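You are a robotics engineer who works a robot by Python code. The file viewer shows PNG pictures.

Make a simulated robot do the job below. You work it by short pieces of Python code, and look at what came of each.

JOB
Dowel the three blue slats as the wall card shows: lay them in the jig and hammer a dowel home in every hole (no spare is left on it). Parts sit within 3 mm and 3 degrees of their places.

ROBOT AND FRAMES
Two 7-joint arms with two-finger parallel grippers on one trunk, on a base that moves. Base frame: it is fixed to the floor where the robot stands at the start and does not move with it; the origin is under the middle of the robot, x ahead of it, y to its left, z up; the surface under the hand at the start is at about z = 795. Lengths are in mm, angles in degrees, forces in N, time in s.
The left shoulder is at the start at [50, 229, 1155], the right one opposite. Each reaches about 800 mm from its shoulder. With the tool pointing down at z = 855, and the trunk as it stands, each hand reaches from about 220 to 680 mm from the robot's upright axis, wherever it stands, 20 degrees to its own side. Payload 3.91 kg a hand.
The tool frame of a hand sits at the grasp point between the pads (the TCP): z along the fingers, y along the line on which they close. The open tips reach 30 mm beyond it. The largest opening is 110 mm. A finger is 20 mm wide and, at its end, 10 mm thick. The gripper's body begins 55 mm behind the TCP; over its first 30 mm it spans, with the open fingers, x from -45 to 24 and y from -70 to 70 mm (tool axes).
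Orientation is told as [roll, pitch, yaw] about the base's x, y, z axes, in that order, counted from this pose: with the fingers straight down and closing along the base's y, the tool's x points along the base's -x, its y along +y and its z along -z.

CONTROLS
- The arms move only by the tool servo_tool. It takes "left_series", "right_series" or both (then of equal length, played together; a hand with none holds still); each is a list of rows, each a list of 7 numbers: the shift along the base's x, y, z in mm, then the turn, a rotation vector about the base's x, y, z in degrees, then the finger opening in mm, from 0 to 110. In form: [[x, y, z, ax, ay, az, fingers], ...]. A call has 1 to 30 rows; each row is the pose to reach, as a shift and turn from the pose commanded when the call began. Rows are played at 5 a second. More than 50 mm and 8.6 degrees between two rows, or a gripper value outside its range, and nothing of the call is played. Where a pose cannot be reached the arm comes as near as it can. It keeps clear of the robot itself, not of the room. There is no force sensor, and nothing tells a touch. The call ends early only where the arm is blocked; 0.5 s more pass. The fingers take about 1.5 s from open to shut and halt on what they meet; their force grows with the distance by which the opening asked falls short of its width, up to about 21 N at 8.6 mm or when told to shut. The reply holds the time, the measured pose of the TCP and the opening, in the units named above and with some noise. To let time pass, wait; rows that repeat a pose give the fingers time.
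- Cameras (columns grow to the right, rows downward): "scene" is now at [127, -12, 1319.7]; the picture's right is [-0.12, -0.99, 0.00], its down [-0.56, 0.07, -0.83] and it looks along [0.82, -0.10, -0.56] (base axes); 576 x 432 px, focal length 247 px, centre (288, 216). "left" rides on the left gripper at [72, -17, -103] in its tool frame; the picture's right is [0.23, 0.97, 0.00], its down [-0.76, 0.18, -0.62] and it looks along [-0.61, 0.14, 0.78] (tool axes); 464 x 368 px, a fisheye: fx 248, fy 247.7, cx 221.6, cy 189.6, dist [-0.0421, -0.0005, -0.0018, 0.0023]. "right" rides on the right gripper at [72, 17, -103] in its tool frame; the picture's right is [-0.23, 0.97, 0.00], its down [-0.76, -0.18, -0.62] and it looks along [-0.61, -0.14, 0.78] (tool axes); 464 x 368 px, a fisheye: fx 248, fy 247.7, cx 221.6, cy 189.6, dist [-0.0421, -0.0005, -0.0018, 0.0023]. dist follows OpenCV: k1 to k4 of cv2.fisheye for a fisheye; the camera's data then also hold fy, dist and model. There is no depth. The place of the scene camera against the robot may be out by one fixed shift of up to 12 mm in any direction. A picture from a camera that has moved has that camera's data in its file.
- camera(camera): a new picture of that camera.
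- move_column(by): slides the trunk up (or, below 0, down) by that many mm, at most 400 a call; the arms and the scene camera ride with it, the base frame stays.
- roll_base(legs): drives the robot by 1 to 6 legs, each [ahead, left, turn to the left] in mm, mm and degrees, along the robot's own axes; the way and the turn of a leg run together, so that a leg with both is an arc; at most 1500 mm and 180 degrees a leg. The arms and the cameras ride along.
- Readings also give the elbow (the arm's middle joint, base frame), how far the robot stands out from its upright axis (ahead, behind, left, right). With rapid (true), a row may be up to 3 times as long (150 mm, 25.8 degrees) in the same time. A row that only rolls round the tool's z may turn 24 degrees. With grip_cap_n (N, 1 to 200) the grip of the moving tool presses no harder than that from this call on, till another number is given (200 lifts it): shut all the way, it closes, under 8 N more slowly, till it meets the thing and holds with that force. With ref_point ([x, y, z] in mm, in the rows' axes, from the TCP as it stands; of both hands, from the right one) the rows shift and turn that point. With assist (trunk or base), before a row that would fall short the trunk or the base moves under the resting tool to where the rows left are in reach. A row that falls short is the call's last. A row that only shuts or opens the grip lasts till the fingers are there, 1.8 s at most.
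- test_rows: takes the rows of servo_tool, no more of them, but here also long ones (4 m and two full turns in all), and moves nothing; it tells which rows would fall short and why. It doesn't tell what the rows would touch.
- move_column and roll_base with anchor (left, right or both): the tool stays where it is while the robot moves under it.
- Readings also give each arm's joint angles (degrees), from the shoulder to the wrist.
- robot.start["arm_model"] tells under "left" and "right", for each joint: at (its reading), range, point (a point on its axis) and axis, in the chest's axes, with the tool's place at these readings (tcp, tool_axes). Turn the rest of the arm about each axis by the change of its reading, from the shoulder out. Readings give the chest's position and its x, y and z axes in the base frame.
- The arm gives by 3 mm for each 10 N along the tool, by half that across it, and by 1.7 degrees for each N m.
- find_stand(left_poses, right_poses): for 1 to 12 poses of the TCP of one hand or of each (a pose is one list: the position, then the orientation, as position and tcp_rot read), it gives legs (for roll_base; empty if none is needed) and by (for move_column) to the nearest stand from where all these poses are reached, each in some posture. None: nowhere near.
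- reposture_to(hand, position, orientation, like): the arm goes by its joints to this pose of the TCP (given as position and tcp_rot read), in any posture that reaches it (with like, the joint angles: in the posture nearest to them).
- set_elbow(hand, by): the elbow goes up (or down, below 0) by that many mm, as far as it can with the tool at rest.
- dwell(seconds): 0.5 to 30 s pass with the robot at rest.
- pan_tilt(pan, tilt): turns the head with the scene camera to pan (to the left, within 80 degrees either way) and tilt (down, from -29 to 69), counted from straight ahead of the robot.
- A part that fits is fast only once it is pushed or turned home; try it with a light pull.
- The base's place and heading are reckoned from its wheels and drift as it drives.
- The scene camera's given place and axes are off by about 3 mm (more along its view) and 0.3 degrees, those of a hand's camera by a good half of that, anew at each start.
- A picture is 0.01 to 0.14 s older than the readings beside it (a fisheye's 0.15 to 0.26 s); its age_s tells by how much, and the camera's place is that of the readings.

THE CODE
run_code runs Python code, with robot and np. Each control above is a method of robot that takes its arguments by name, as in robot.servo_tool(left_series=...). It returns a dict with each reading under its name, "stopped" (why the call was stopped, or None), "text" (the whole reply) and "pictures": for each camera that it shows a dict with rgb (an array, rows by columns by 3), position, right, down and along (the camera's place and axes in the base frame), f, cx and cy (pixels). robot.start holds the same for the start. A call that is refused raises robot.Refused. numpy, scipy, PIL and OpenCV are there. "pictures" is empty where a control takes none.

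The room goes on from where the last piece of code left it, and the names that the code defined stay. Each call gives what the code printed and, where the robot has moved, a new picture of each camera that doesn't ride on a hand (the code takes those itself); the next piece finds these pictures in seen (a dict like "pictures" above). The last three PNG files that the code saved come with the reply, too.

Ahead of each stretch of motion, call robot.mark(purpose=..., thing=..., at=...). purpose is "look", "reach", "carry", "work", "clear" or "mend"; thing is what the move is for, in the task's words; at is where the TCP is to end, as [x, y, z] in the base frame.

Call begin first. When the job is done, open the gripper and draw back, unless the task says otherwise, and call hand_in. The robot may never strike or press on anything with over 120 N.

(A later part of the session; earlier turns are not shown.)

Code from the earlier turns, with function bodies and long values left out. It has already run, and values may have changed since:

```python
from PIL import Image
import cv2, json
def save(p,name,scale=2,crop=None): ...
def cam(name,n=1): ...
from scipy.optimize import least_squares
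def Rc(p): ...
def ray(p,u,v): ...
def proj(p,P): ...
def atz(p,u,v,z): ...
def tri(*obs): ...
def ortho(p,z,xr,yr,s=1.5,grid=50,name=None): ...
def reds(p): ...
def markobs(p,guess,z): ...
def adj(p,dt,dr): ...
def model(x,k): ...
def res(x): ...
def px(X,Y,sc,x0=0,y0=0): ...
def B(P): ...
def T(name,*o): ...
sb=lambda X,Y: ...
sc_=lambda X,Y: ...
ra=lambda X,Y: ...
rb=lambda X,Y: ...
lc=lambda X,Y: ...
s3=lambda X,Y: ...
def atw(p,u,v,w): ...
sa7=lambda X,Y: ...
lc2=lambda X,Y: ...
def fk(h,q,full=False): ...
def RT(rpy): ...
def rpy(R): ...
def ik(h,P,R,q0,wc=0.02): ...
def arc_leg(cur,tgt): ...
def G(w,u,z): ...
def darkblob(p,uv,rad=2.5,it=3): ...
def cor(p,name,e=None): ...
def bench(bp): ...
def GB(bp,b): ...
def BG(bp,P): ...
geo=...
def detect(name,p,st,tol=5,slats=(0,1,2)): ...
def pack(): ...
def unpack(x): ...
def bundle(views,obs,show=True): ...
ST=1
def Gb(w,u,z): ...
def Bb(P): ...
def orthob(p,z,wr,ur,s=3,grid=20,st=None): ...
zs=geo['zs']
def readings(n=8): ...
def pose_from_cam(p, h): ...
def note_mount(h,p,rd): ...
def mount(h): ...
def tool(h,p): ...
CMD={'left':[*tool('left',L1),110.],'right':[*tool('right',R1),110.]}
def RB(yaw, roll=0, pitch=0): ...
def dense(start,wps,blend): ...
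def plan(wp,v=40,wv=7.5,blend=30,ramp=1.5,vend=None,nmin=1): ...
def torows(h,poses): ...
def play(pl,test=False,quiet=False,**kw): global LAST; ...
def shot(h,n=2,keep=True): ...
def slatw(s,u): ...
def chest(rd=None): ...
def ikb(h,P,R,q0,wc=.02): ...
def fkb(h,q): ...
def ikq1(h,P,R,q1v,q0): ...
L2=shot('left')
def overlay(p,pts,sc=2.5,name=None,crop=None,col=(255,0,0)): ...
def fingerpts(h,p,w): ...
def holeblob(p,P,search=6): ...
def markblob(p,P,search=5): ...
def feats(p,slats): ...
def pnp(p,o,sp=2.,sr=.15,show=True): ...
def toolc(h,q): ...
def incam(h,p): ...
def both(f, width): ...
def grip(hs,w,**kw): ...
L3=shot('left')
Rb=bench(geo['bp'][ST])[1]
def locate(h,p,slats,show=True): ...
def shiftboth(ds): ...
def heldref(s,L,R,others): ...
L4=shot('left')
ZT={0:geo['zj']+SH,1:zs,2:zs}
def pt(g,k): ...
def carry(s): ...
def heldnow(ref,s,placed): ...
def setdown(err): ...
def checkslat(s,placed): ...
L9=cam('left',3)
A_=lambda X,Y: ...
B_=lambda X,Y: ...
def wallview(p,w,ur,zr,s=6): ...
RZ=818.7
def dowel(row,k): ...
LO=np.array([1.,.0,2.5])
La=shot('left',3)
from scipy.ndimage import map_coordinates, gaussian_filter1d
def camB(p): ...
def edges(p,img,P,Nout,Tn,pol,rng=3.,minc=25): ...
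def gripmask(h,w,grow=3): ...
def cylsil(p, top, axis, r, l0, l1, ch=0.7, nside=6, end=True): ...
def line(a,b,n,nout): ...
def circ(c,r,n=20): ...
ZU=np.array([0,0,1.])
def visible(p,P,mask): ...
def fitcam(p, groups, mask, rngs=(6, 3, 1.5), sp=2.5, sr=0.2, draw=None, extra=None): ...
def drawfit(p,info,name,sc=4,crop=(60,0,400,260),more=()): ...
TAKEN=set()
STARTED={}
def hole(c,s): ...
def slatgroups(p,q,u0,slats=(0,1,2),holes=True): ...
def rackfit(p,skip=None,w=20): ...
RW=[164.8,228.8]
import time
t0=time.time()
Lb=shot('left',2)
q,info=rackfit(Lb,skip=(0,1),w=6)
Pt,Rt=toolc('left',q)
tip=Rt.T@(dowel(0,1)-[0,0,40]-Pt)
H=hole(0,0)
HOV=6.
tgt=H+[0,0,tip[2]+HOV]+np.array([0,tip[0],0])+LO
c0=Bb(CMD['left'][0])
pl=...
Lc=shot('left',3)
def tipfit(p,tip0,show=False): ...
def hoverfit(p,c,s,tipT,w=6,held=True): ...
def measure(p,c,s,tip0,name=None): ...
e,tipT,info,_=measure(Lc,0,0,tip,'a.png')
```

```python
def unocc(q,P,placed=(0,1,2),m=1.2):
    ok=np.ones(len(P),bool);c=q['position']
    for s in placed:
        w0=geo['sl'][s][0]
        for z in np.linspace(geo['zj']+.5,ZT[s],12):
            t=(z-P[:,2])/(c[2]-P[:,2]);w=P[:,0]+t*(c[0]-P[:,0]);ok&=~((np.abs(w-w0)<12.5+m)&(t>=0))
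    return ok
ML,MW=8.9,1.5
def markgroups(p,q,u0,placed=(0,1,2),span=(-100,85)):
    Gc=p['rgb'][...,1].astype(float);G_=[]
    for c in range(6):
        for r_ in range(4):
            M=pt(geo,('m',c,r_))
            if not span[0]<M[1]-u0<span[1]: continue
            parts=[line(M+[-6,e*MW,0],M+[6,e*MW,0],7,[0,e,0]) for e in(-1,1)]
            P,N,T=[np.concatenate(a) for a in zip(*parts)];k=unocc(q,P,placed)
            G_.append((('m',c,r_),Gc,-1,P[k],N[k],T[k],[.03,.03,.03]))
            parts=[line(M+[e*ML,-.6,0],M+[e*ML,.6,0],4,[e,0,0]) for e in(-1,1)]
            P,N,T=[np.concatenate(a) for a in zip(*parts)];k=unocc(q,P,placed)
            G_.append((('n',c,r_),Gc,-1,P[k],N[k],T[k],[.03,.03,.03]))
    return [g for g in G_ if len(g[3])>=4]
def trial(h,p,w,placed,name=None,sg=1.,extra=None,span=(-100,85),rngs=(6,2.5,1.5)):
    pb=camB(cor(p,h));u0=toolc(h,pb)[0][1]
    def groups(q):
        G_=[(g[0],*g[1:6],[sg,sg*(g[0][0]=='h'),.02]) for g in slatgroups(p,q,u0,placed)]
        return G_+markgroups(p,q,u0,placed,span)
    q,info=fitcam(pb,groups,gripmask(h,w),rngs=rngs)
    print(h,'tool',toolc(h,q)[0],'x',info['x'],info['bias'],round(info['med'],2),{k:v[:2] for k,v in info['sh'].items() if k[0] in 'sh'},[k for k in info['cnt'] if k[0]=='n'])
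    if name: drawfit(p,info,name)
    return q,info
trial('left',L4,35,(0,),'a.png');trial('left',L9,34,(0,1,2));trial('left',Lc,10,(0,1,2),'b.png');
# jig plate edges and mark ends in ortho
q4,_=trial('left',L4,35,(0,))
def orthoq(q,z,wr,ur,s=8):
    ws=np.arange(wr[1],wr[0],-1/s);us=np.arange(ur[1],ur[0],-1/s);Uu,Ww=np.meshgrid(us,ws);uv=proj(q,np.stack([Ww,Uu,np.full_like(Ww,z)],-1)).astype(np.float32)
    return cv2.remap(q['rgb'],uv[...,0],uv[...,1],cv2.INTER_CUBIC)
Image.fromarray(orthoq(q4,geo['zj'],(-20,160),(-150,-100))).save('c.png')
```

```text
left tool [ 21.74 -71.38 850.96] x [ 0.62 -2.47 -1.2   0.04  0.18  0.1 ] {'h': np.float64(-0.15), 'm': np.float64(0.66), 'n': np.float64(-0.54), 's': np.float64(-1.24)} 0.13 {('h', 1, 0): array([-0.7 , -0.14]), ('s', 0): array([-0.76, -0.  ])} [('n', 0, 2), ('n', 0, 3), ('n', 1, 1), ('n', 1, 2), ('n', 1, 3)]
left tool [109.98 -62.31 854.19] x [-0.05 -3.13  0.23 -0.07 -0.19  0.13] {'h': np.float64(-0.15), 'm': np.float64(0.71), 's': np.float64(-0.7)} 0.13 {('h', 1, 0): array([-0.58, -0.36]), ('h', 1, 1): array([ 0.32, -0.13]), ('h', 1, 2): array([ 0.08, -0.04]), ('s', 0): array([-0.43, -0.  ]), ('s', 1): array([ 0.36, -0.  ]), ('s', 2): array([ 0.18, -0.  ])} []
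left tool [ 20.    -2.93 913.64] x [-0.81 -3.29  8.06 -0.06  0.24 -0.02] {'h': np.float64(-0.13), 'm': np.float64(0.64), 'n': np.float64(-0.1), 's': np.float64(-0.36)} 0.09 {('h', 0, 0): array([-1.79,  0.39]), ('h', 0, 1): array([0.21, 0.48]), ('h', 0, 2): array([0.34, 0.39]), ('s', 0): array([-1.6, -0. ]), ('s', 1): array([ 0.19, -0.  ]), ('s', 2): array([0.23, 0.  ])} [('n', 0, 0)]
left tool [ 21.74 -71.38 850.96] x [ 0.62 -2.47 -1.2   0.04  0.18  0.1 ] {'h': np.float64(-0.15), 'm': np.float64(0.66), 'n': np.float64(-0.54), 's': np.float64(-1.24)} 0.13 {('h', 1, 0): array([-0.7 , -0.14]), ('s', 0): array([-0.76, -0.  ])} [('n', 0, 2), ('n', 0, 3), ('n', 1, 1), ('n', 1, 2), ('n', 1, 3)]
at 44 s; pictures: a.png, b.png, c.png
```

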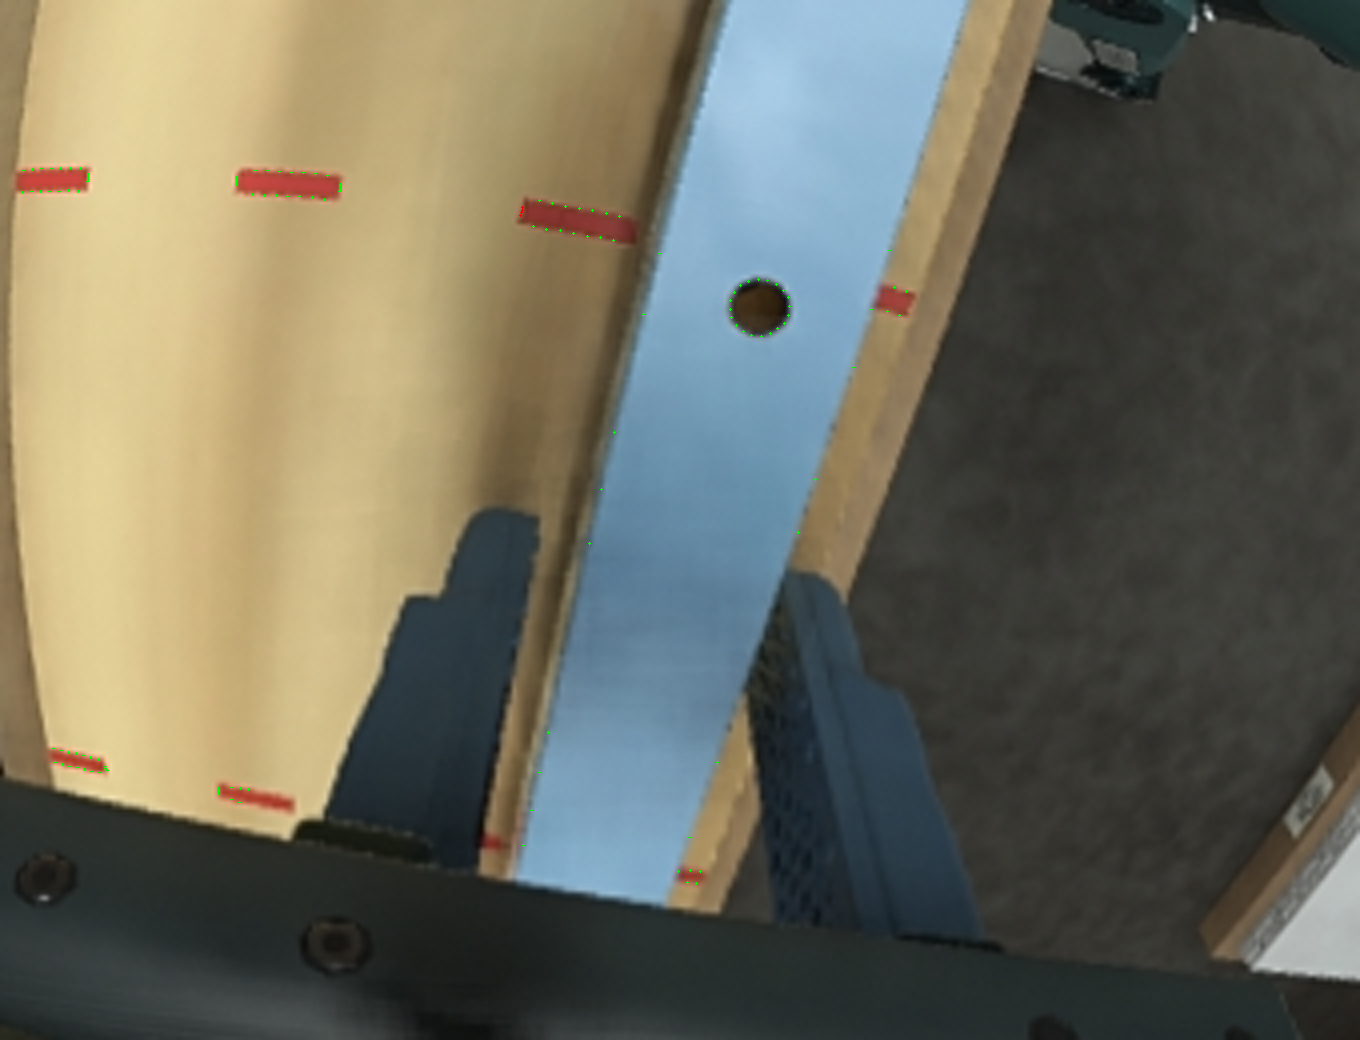

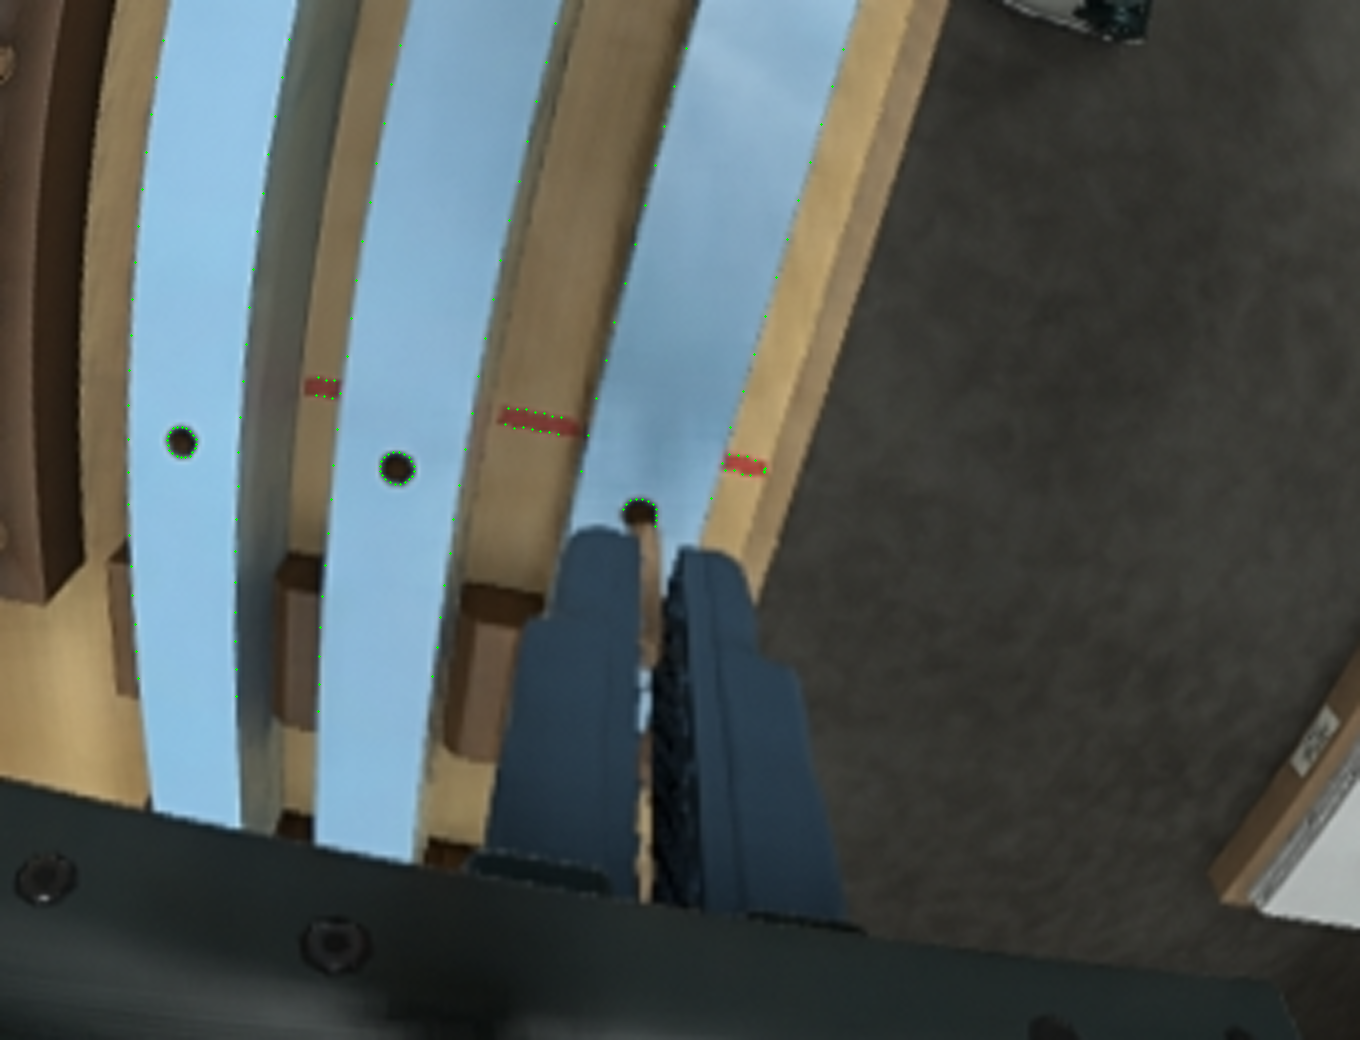

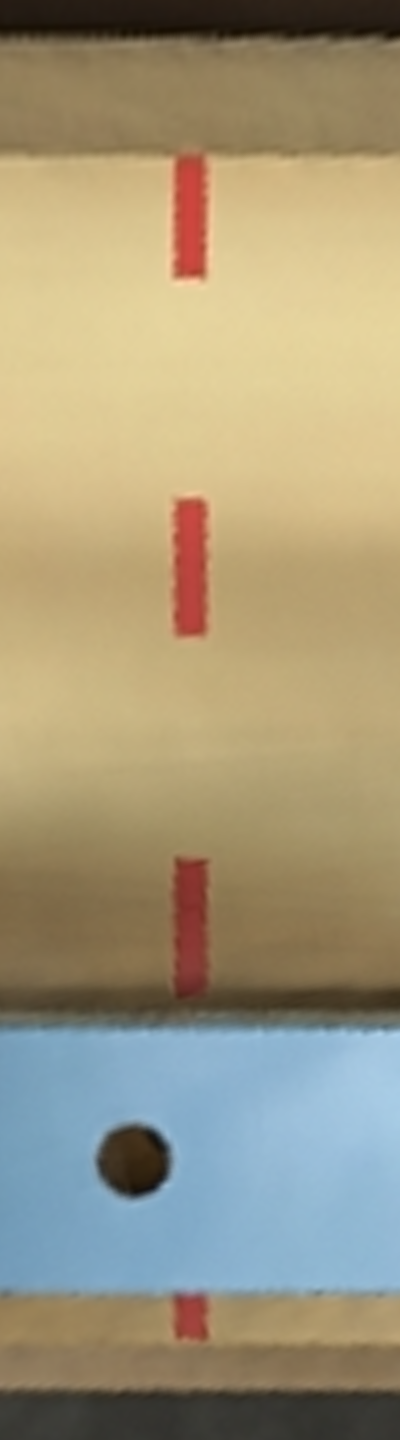

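```python
MROW=[(-7.4,7.7),(35.5,52.7),(80.5,97.7),(125.5,140.6)];MW=2.0
def markgroups(p,q,u0,placed=(0,1,2),span=(-100,85)):
    Gc=p['rgb'][...,1].astype(float);G_=[]
    for c in range(6):
        for r_,(a,b) in enumerate(MROW):
            u=-geo['cols'][c];z=geo['zj']
            if not span[0]<u-u0<span[1]: continue
            parts=[line([a+2,u+e*MW,z],[b-2,u+e*MW,z],7,[0,e,0]) for e in(-1,1)]+[line([w,u-.8,z],[w,u+.8,z],4,[e,0,0]) for w,e in((a,-1),(b,1))]
            P,N,T=[np.concatenate(a) for a in zip(*parts)];k=unocc(q,P,placed,.5)
            G_.append((('m',c,r_),Gc,-1,P[k],N[k],T[k],[.03,.03,.03]))
    return [g for g in G_ if len(g[3])>=4]
def widths(q,p,s,u0,z,w0,us=None):
    Bc=p['rgb'][...,2].astype(float);out=[]
    for e in(-1,1):
        P,N,T=line([w0+e*12.6,u0-85,z],[w0+e*12.6,u0-30,z],25,[e,0,0]);tg,n,ok=edges(q,Bc,P,N,T,1,4)
        out.append(np.median([atz(q,*t,z)[0] for t in tg[ok]]) if ok.sum()>3 else np.nan)
    return np.array([np.mean(out),out[1]-out[0]])
def markonly(h,p,w,placed,span=(-100,85)):
    pb=camB(cor(p,h));u0=toolc(h,pb)[0][1]
    q,info=fitcam(pb,lambda q:markgroups(p,q,u0,placed,span),gripmask(h,w),rngs=(6,2.5,1.5),sr=.25);print(h,'tool',toolc(h,q)[0],info['x'],info['bias'],round(info['med'],2),info['n']);return q,u0
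q,u0=markonly('left',L4,35,(0,));print(' jig slat0',widths(q,L4,0,u0,ZT[0],21.5))
q,u0=markonly('left',Lc,10,(0,1,2));print(' jig',[widths(q,Lc,s,u0,ZT[0],21.6+45*s) for s in range(3)])
q,u0=markonly('left',L9,34,(0,1,2));print(' jig',[widths(q,L9,s,u0,ZT[0],21.6+45*s) for s in range(3)])
q=camB(cor(Lc,'left'));print('given',toolc('left',q)[0],[widths(q,Lc,s,0,ZT[0],21.6+45*s) for s in range(3)])
q=camB(locate('left',L2,(),False)[0]) 
ZTs=dict(ZT);gs=geo['sl'].copy();ZT.update({0:zs,1:zs,2:zs});geo['sl']=np.array([[189.08,4.11,-.02],[236.19,.09,-.02],[282.79,-3.97,-.05]])
for P_ in (L2,L3):
    q=camB(locate('left',P_,(1,2),False)[0]);print('rack',toolc('left',q)[0],[widths(q,P_,s,-66,zs,geo['sl'][s][0]) for s in range(3)])
ZT.update(ZTs);geo['sl']=gs
```

```text
left tool [ 21.61 -71.36 851.17] [ 0.44 -2.3  -0.87 -0.04  0.15  0.1 ] {'m': np.float64(0.0)} 0.1 106
 jig slat0 [21.16 24.24]
left tool [ 20.4   -1.74 910.2 ] [-0.71 -2.14  4.64 -0.04  0.09 -0.04] {'m': np.float64(0.04)} 0.12 42
 jig [array([21.32, 24.28]), array([66.89, 24.43]), array([111.  ,  24.47])]
left tool [112.32 -62.24 853.93] [ 2.42 -3.13 -0.1  -0.05 -0.04  0.01] {'m': np.float64(-0.06)} 0.17 20
 jig [array([23.85, 24.53]), array([nan, nan]), array([nan, nan])]
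given [ 21.22   0.45 905.58] [array([22.73, 23.66]), array([67.05, 23.74]), array([109.99,  23.83])]
rack [ 187.34  -65.79 1056.2 ] [array([189.33,  23.85]), array([235.84,  24.19]), array([282.54,  24.35])]
rack [ 189.58  -66.04 1010.04] [array([190.07,  23.74]), array([236.03,  24.32]), array([282.57,  24.25])]
at 44 s; pictures: none, as the robot has not moved
```

```python
p=cam('left',1);print(p['age_s'],p['position'],Lc['position']);markonly('left',p,10,(0,1,2))
LAST=robot.dwell(seconds=.5);print(LAST['time_s'],Bb(LAST['left_position']))
p=cam('left',2);print(p['age_s'],p['position']);markonly('left',p,10,(0,1,2));Ld=p
```

```text
0.2 [ 487.7  -44.6 1008.5] [ 487.7  -44.6 1008.5]
left tool [ 20.4   -1.73 910.14] [-0.71 -2.12  4.58 -0.04  0.09 -0.04] {'m': np.float64(0.05)} 0.1 42
44.1 [ 22.35  -1.13 907.4 ]
0.21 [ 487.9  -44.4 1008.8]
left tool [ 23.    -1.63 905.14] [ 1.4  -2.23 -0.65 -0.07 -0.01 -0.11] {'m': np.float64(0.04)} 0.16 26
at 44 s; pictures: scene
```

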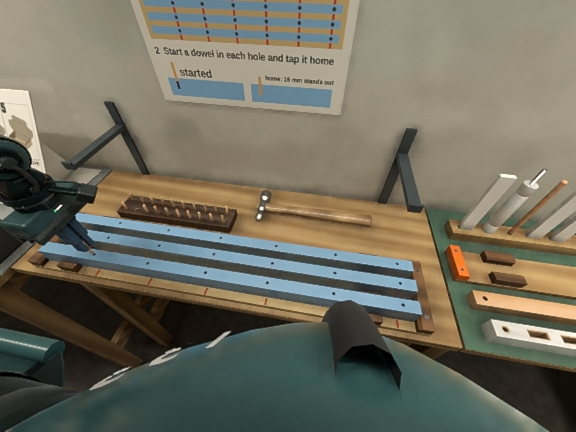

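```python
HW=12.2;HR=3.3
geo['sl']=np.array([[21.25,.1,0],[66.9,-.1,0],[111.2,.4,0]])
def slatgroups(p,q,u0,slats=(0,1,2),holes=True):
    Bc=p['rgb'][...,2].astype(float);G_=[]
    for s in slats:
        for e in(-1,1):
            G_.append((('s',s),Bc,1,*line([slatw(s,u0-95)+e*HW,u0-95,ZT[s]],[slatw(s,u0+60)+e*HW,u0+60,ZT[s]],22,[e,0,0]),[.35,0,.02]))
        for c in range(6):
            if holes and (c,s) not in STARTED and -100<hole(c,s)[1]-u0<80: G_.append((('h',c,s),Bc,-1,*circ(hole(c,s),HR),[.4,.5,.02]))
    return G_
def hoverfit(p,c,s,tipT,w=6,held=True):
    pb=camB(cor(p,'left'));pb['position']=pb['position']+[0,-2.4,-1];u0=toolc('left',pb)[0][1];m=gripmask('left',w,2)
    if held:
        q=incam('left',p);P=np.concatenate([circ(np.array([tipT[0],tipT[1],z]),3.1,16)[0] for z in(tipT[2]-.5,tipT[2]-40)])
        mm=np.zeros((368,464),np.uint8);cv2.fillConvexPoly(mm,cv2.convexHull(np.round(proj(q,P)).astype(np.int32)),1);m=m|(cv2.dilate(mm,np.ones((3,3)))>0)
    def groups(q):
        G_=slatgroups(p,q,u0)+markgroups(p,q,u0)
        return [g if g[0]!=('h',c,s) else (g[0],g[1],g[2],*circ(hole(c,s),HR,36),g[6]) for g in G_]
    return fitcam(pb,groups,m,rngs=(5,2.5,1.5),sp=1.2)
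e,tipT,info,_=measure(Lc,0,0,tip)
e,tipT,info,_=measure(Ld,0,0,tip,'a.png');print({k:v for k,v in info.items() if k not in('tg','r')});drawfit(Ld,info,'b.png')
q,inf=rackfit(Lb,skip=(0,1),w=6);print(toolc('left',q)[0],inf['bias'],inf['x'])
```

```text
tipT [-1.18 -0.88 54.52] arc 7 tool [ 20.54  -1.9  910.46] tip-hole [-0.08 -0.89 10.8 ] hole pts 20 med 0.08 tilt [0.32 0.02]
 tipT [-1.1  -1.   54.52] arc 7 tool [ 20.29  -2.17 906.45] tip-hole [-0.13 -1.25  6.79] hole pts 11 med 0.09 tilt [0.29 0.06]
{'x': array([-0.81, -0.38,  1.58, -0.05,  0.19, -0.01]), 'sh': {('h', 0, 0): array([-0.11,  0.02,  0.  ]), ('h', 0, 1): array([0.24, 0.06, 0.  ]), ('h', 0, 2): array([0.3 , 0.25, 0.  ]), ('m', 0, 0): array([ 0., -0., -0.]), ('m', 0, 1): array([-0.,  0.,  0.]), ('m', 0, 2): array([-0.01,  0.  , -0.  ]), ('s', 0): array([-0.03,  0.  , -0.  ]), ('s', 1): array([ 0.2,  0. , -0. ]), ('s', 2): array([ 0.19, -0.  ,  0.  ])}, 'bias': {'h': np.float64(-0.12), 'm': np.float64(0.04), 's': np.float64(0.13)}, 'med': 0.08716723846077992, 'n': 197, 'cnt': {('h', 0, 0): 11, ('h', 0, 1): 20, ('h', 0, 2): 20, ('m', 0, 0): 12, ('m', 0, 1): 18, ('m', 0, 2): 10, ('s', 0): 26, ('s', 1): 40, ('s', 2): 40}}
[181.12  12.8  855.25] {'d': np.float64(-0.4), 'h': np.float64(-0.17), 'r': np.float64(-0.39), 's': np.float64(0.17)} [-0.78 -3.22 -1.13 -0.02  0.21  0.05]
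at 44 s; pictures: a.png, b.png
```

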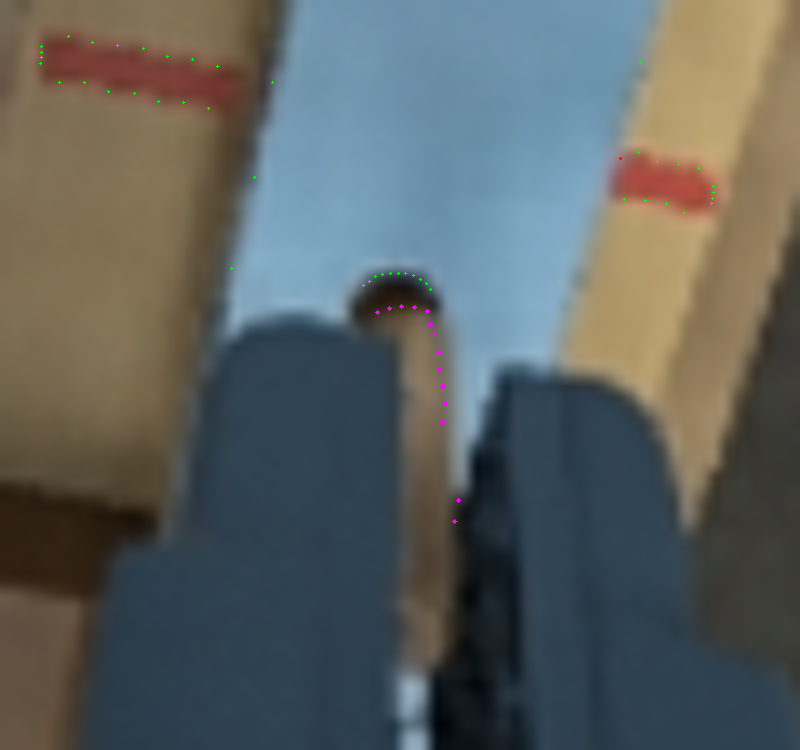

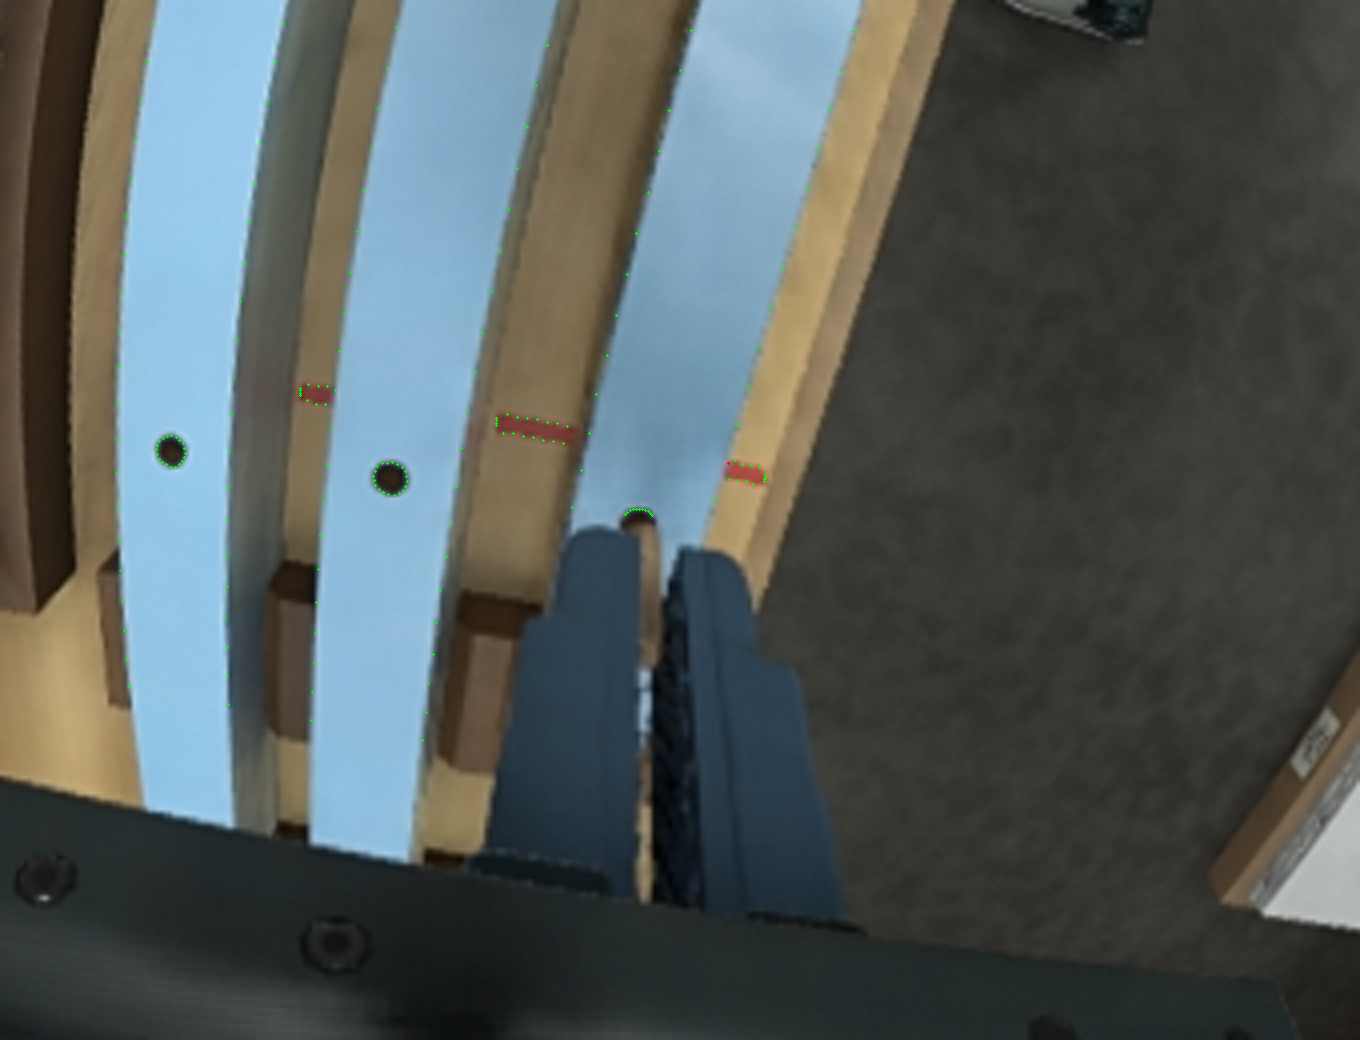

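```python
def tipfit(p,tip0):
    q=incam('left',p);im=p['rgb'].astype(float);fm=gripmask('left',8.,0)
    x=np.array([tip0[0],0.]);
    for rng in(2.5,1.5,1.5):
        t=np.array([x[0],x[1],tip0[2]]);P,N,T=cylsil(q,t,ZU,2.95,3,22,nside=10,ch=.8)
        keep=np.r_[N[:20,1]>0,np.ones(9,bool)]
        tg,n,ok=edges(q,im[...,2],P,N,T,-1,rng,minc=25);tg2,_,ok2=edges(q,im[...,1],P,N,T,1,rng,minc=25)
        o=proj(q,P)+2.2*n;ob=map_coordinates(im[...,2],[o[:,1],o[:,0]],order=1);og=map_coordinates(im[...,1],[o[:,1],o[:,0]],order=1)
        dark=(og<70)&(np.arange(29)>=20);tg[dark]=tg2[dark];ok=np.where(dark,ok2,ok&(ob>150))
        ok&=keep&(visible(q,P,fm)|(np.arange(29)<20));dP=P-t;bias=np.where(dark,.2,0)[ok]
        def res(y): return np.r_[(((proj(q,dP[ok]+[y[0],y[1],tip0[2]])-tg[ok])*n[ok]).sum(1)-bias)/.3,(y[0]-tip0[0])/.8,y[1]/.4]
        f=least_squares(res,x,loss='cauchy');x=f.x
    return np.array([x[0],x[1],tip0[2]]),tg[ok],int(ok[20:].sum())
e,tipT,info,i1=measure(Lc,0,0,tip)
e,tipT,info,i2=measure(Ld,0,0,tip);Image.fromarray(np.hstack([i1,i2])).save('a.png')
```

```text
tipT [-1.1  -0.36 54.52] arc 6 tool [ 20.54  -1.9  910.46] tip-hole [-0.59 -0.97 10.8 ] hole pts 20 med 0.08 tilt [0.32 0.02]
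 tipT [-1.12 -0.33 54.52] arc 6 tool [ 20.29  -2.17 906.45] tip-hole [-0.79 -1.23  6.79] hole pts 11 med 0.09 tilt [0.29 0.06]
at 44 s; pictures: a.png
```

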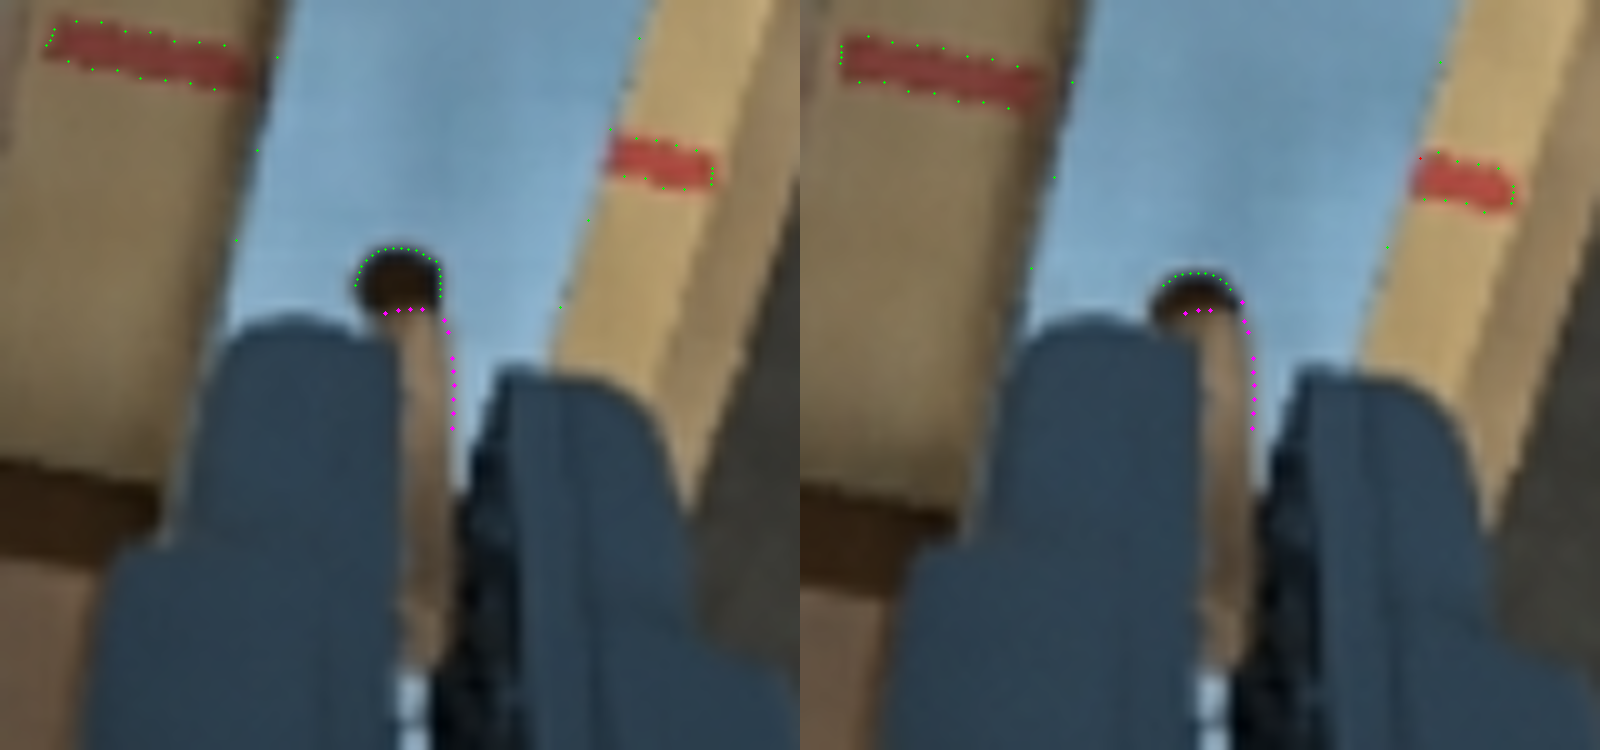

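```python
def rel(h,ds,w=None,hold=0,**kw):
    P0,R0_,w0=CMD[h];w=w0 if w is None else w
    rows=[(P0+Rb@np.array(d,float),R0_,w) for d in ds];rows+=[rows[-1]]*hold
    return play({h:rows},**kw)
rel('left',[(.8,1.35,-2),(.8,1.35,-5.3)],hold=1)
Le=shot('left',2);e,tipT,info,i1=measure(Le,0,0,tip,'a.png')
```

```text
left t 44.9 cmd [ 23.8    0.95 902.86] read [ 22.91   0.28 902.1 ] rot err [ 0.02  0.1  -0.06] w 4.5 [96.7, 96.0, -107.6, 111.9, -94.7, 80.3, -73.2]
 tipT [-1.07 -0.24 54.52] arc 3 tool [ 22.18  -0.29 901.59] tip-hole [0.96 0.55 1.94] hole pts 15 med 0.09 tilt [0.39 0.03]
at 45 s; pictures: scene, a.png
```

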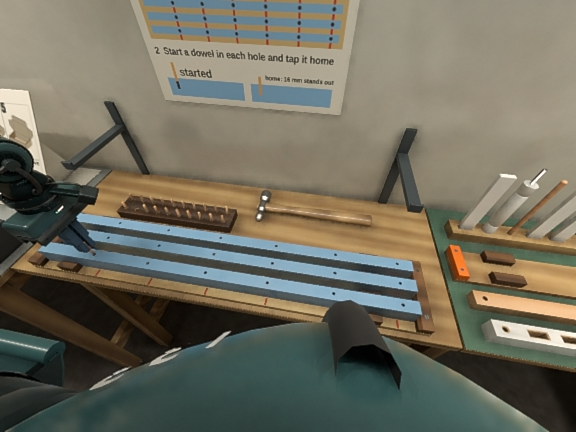

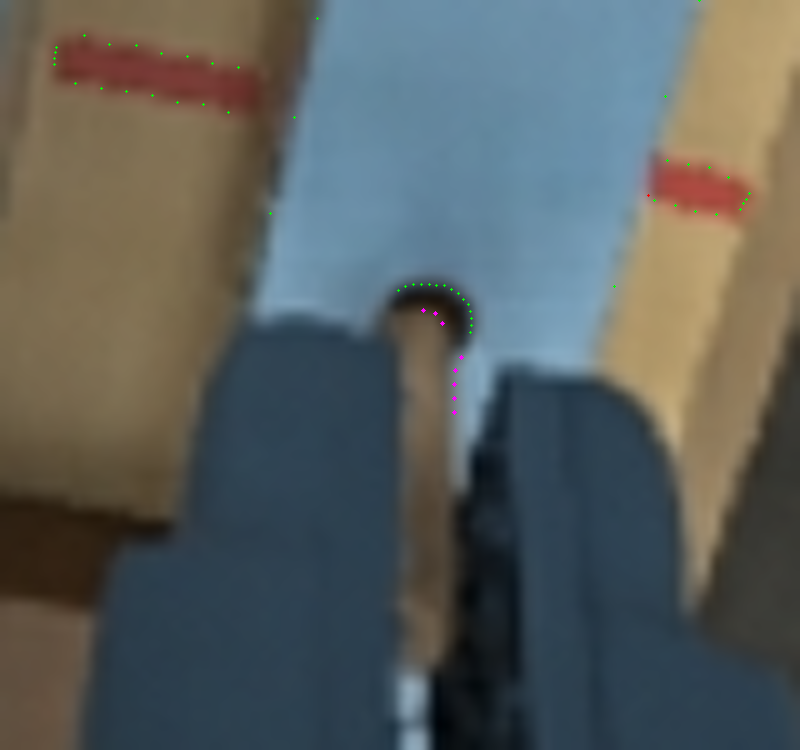

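```python
LAST=robot.dwell(seconds=.5);print(Bb(LAST['left_position']),LAST['left_joint angles'])
Lf=shot('left',2);e,tipT,info,i1=measure(Lf,0,0,tip,'a.png')
for p in (Lc,Ld,Le,Lf): print(toolc('left',camB(cor(p,'left')))[0],rpy(toolc('left',camB(cor(p,'left')))[1]))
```

```text
[ 22.83   0.17 902.1 ] [96.7, 96.0, -107.6, 111.9, -94.7, 80.3, -73.2]
 tipT [-0.72 -0.32 54.52] arc 0 tool [ 21.71  -0.36 901.37] tip-hole [0.49 0.21 1.71] hole pts 4 med 0.1 tilt [0.32 0.01]
[ 21.22   0.45 905.58] [ 0.14  0.02 90.02]
[ 21.44   0.69 905.87] [ 0.09  0.01 90.04]
[ 23.07   3.06 900.89] [ 0.16 -0.06 90.03]
[ 23.03   2.91 900.96] [ 0.15 -0.04 90.02]
at 45 s; pictures: scene, a.png
```

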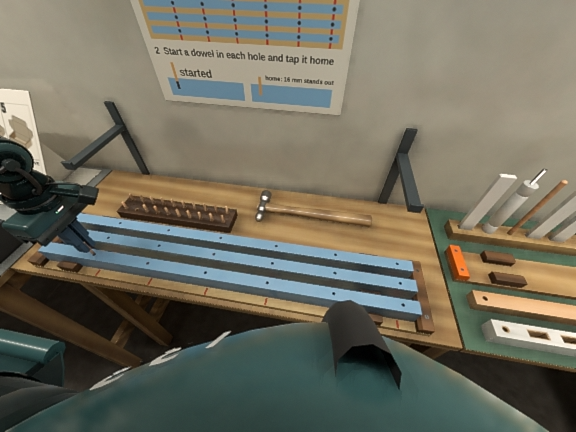

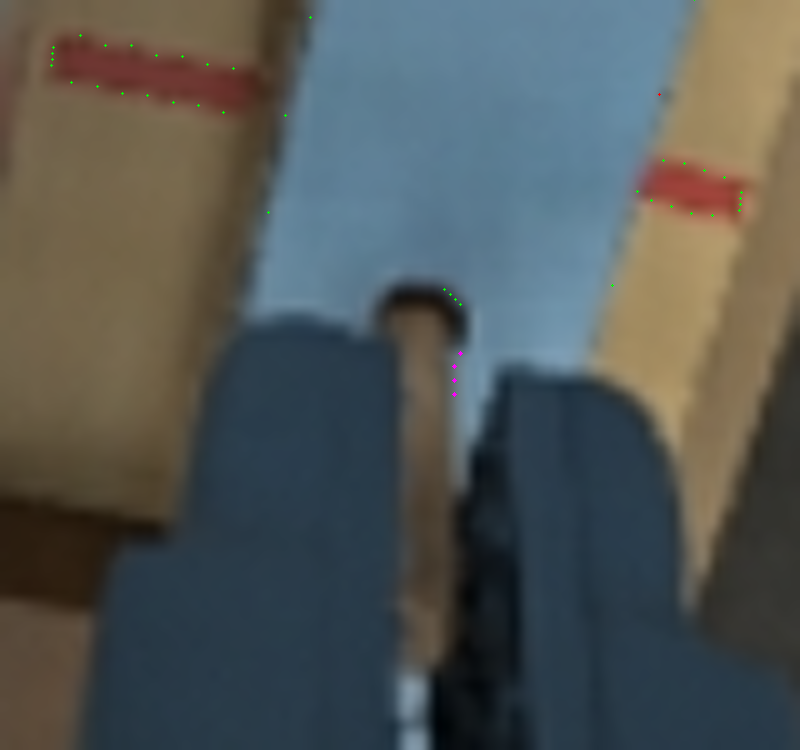

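```python
robot.mark(purpose='work',thing='dowel',at=(CMD['left'][0]-[0,0,11.5]).tolist())
rel('left',[(-.3,-.3,-3),(-.3,-.3,-7),(-.3,-.3,-11.5)],hold=2)
Lg=shot('left',2);STARTED[(0,0)]=1
q,info=hoverfit(Lg,0,0,tipT);Pt,Rt=toolc('left',q);print('tool',Pt,'tip',Pt+Rt@np.array([-1.1,-.33,54.52])-hole(0,0),'given',toolc('left',camB(cor(Lg,'left')))[0])
drawfit(Lg,info,'a.png',10,(180,100,260,185))
```

```text
left t 46.5 cmd [ 23.5    0.65 891.36] read [ 24.69   0.6  889.5 ] rot err [ 0.02  0.1  -0.06] w 4.5 [95.4, 95.4, -108.6, 111.5, -95.3, 78.1, -72.9]
tool [ 22.    -1.04 889.82] tip [ 0.64 -0.1  -9.84] given [ 22.91   1.3  889.53]
at 47 s; pictures: scene, a.png
```

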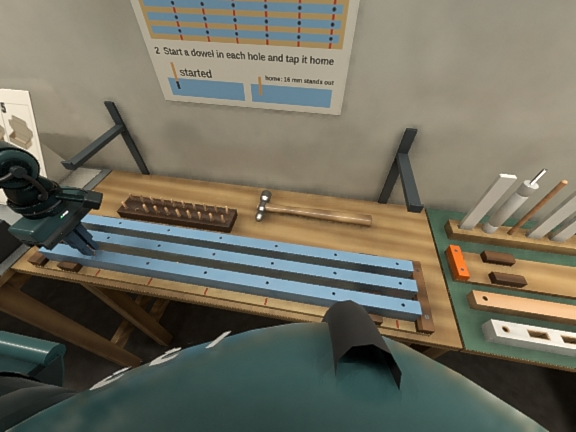

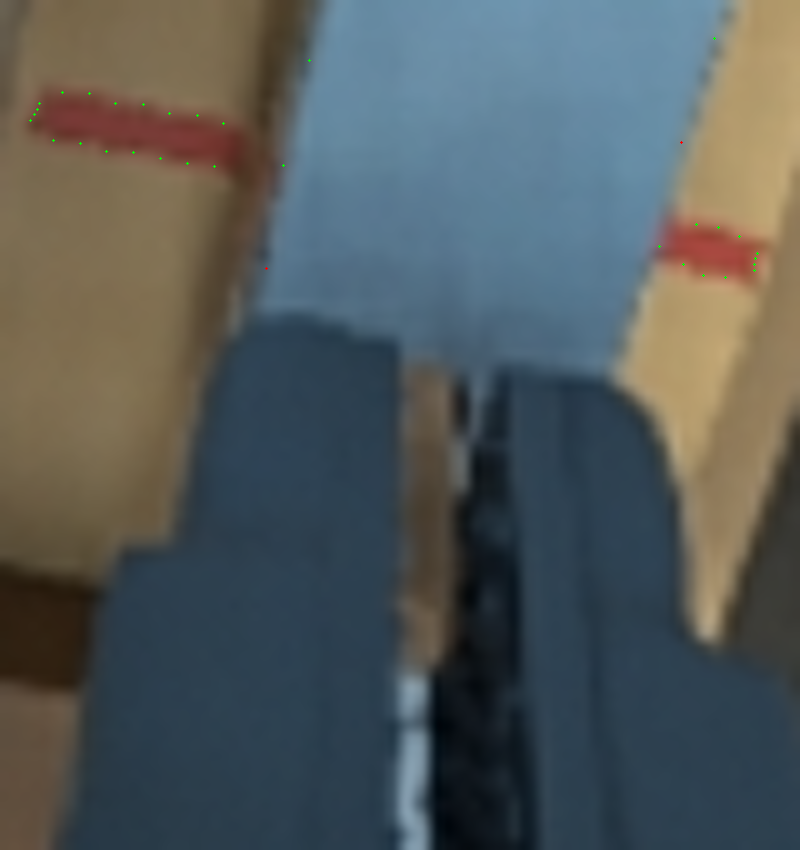

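```python
rel('left',[(-.2,0,-4)],hold=2)
Lh=shot('left',2)
q,info=hoverfit(Lh,0,0,tipT);Pt,Rt=toolc('left',q);print('tool',Pt,'tip',Pt+Rt@np.array([-1.1,-.33,54.52])-hole(0,0),'given',toolc('left',camB(cor(Lh,'left')))[0])
drawfit(Lh,info,'a.png',10,(180,100,260,185))
```

```text
left t 47.2 cmd [ 23.3    0.65 887.36] read [ 23.41   0.37 886.8 ] rot err [ 0.02  0.1  -0.06] w 4.5 [95.0, 95.2, -109.0, 111.3, -95.6, 77.2, -72.9]
tool [ 21.87  -1.26 885.65] tip [  0.64  -0.29 -14.01] given [ 21.85   1.74 885.61]
at 47 s; pictures: scene, a.png
```

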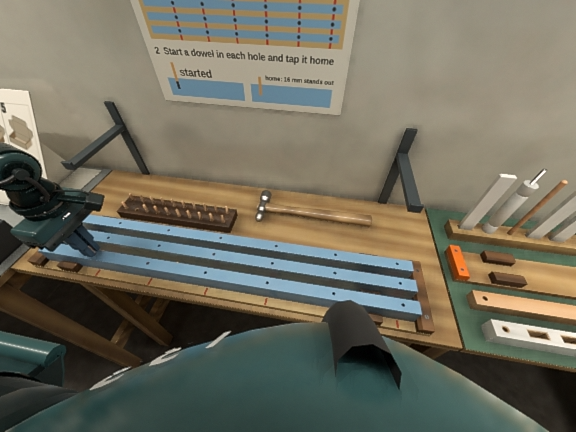

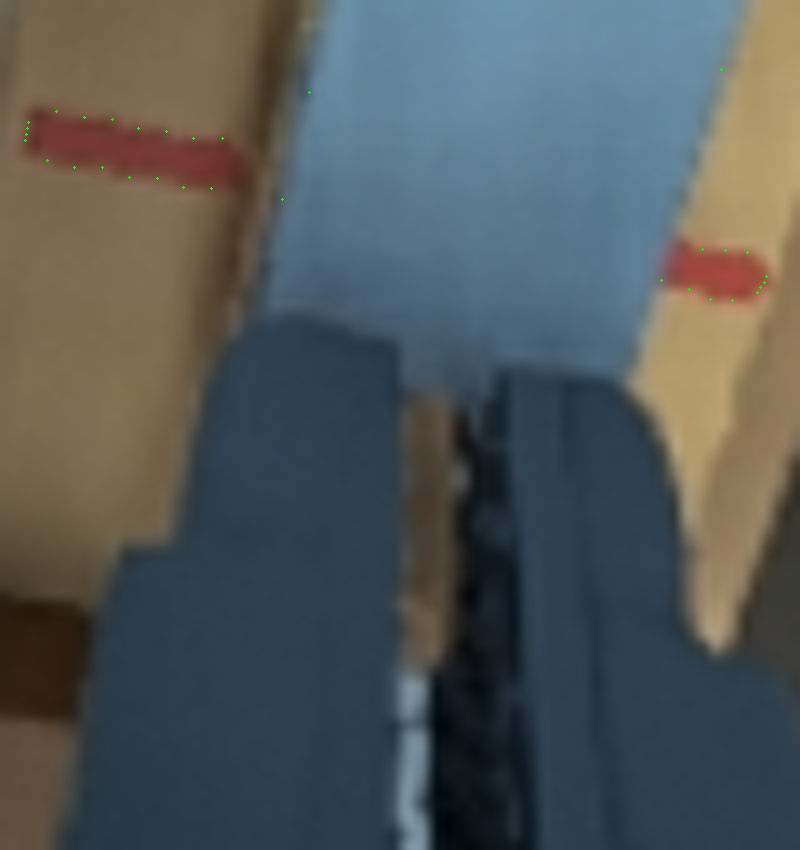

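```python
robot.mark(purpose='clear',thing='dowel',at=(CMD['left'][0]+[0,0,35]).tolist())
grip(('left',),20)
Li=shot('left',2)
q,info=hoverfit(Li,0,0,tipT,w=20,held=False);Pt,Rt=toolc('left',q);print('tool',Pt)
pts=[hole(0,0)+[0,3,h-.7] for h in(16,20,24,28,32)]
drawfit(Li,info,'a.png',10,(180,100,260,185),more=[proj(q,P) for P in pts])
```

```text
left t 47.8 cmd [ 23.3    0.65 887.36] read [ 23.41   0.37 886.9 ] rot err [ 0.02  0.1  -0.06] w 19.6 [95.0, 95.2, -109.0, 111.3, -95.6, 77.2, -72.9]
tool [ 21.94  -1.19 885.81]
at 48 s; pictures: scene, a.png
```

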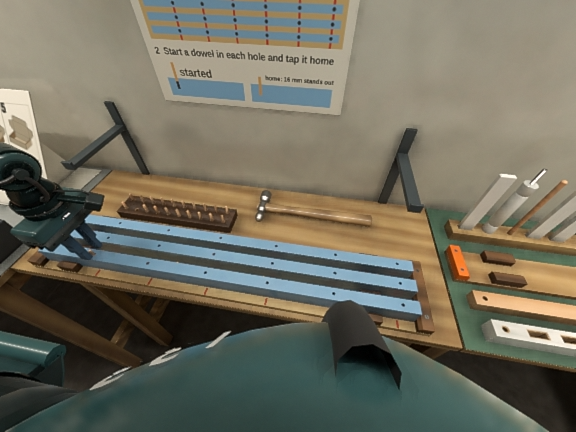

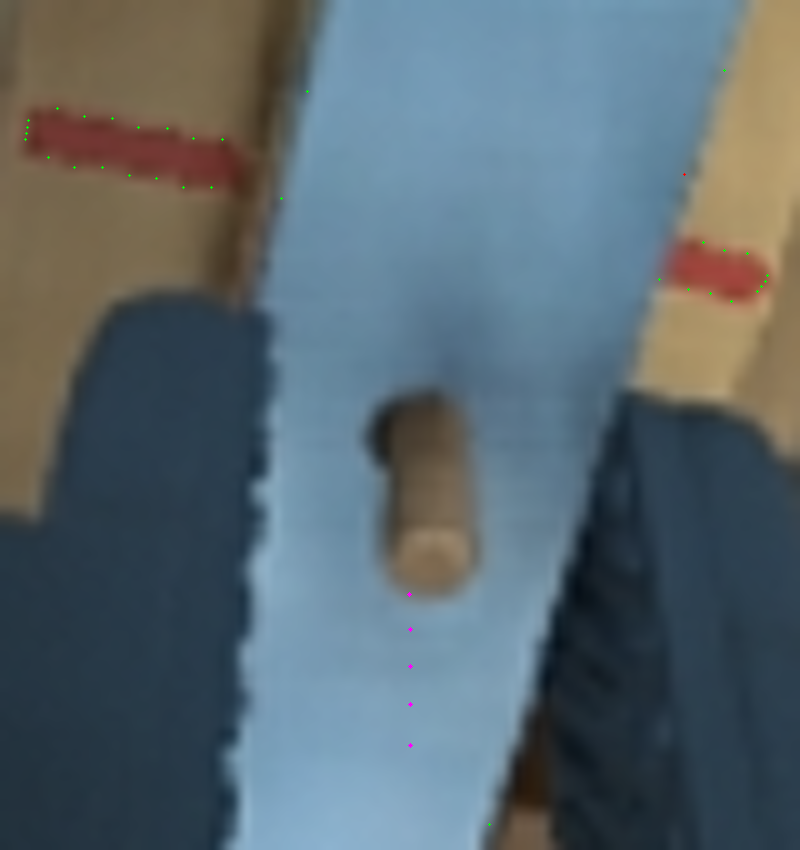

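```python
LAST=robot.dwell(seconds=.5)
Lj=shot('left',4)
q,info=hoverfit(Lj,0,0,tipT,w=20,held=False)
pts=[hole(0,0)+[0,3,h-.7] for h in(16,20,24,28,32)]+list(circ(hole(0,0),3.3,16)[0])
drawfit(Lj,info,'a.png',20,(200,125,245,175),more=[proj(q,P) for P in pts])
save(La,'b.png',14,(160,0,280,125));save(Lj,'c.png',4,(60,0,400,260))
```

```text
at 48 s; pictures: scene, a.png, b.png, c.png
```

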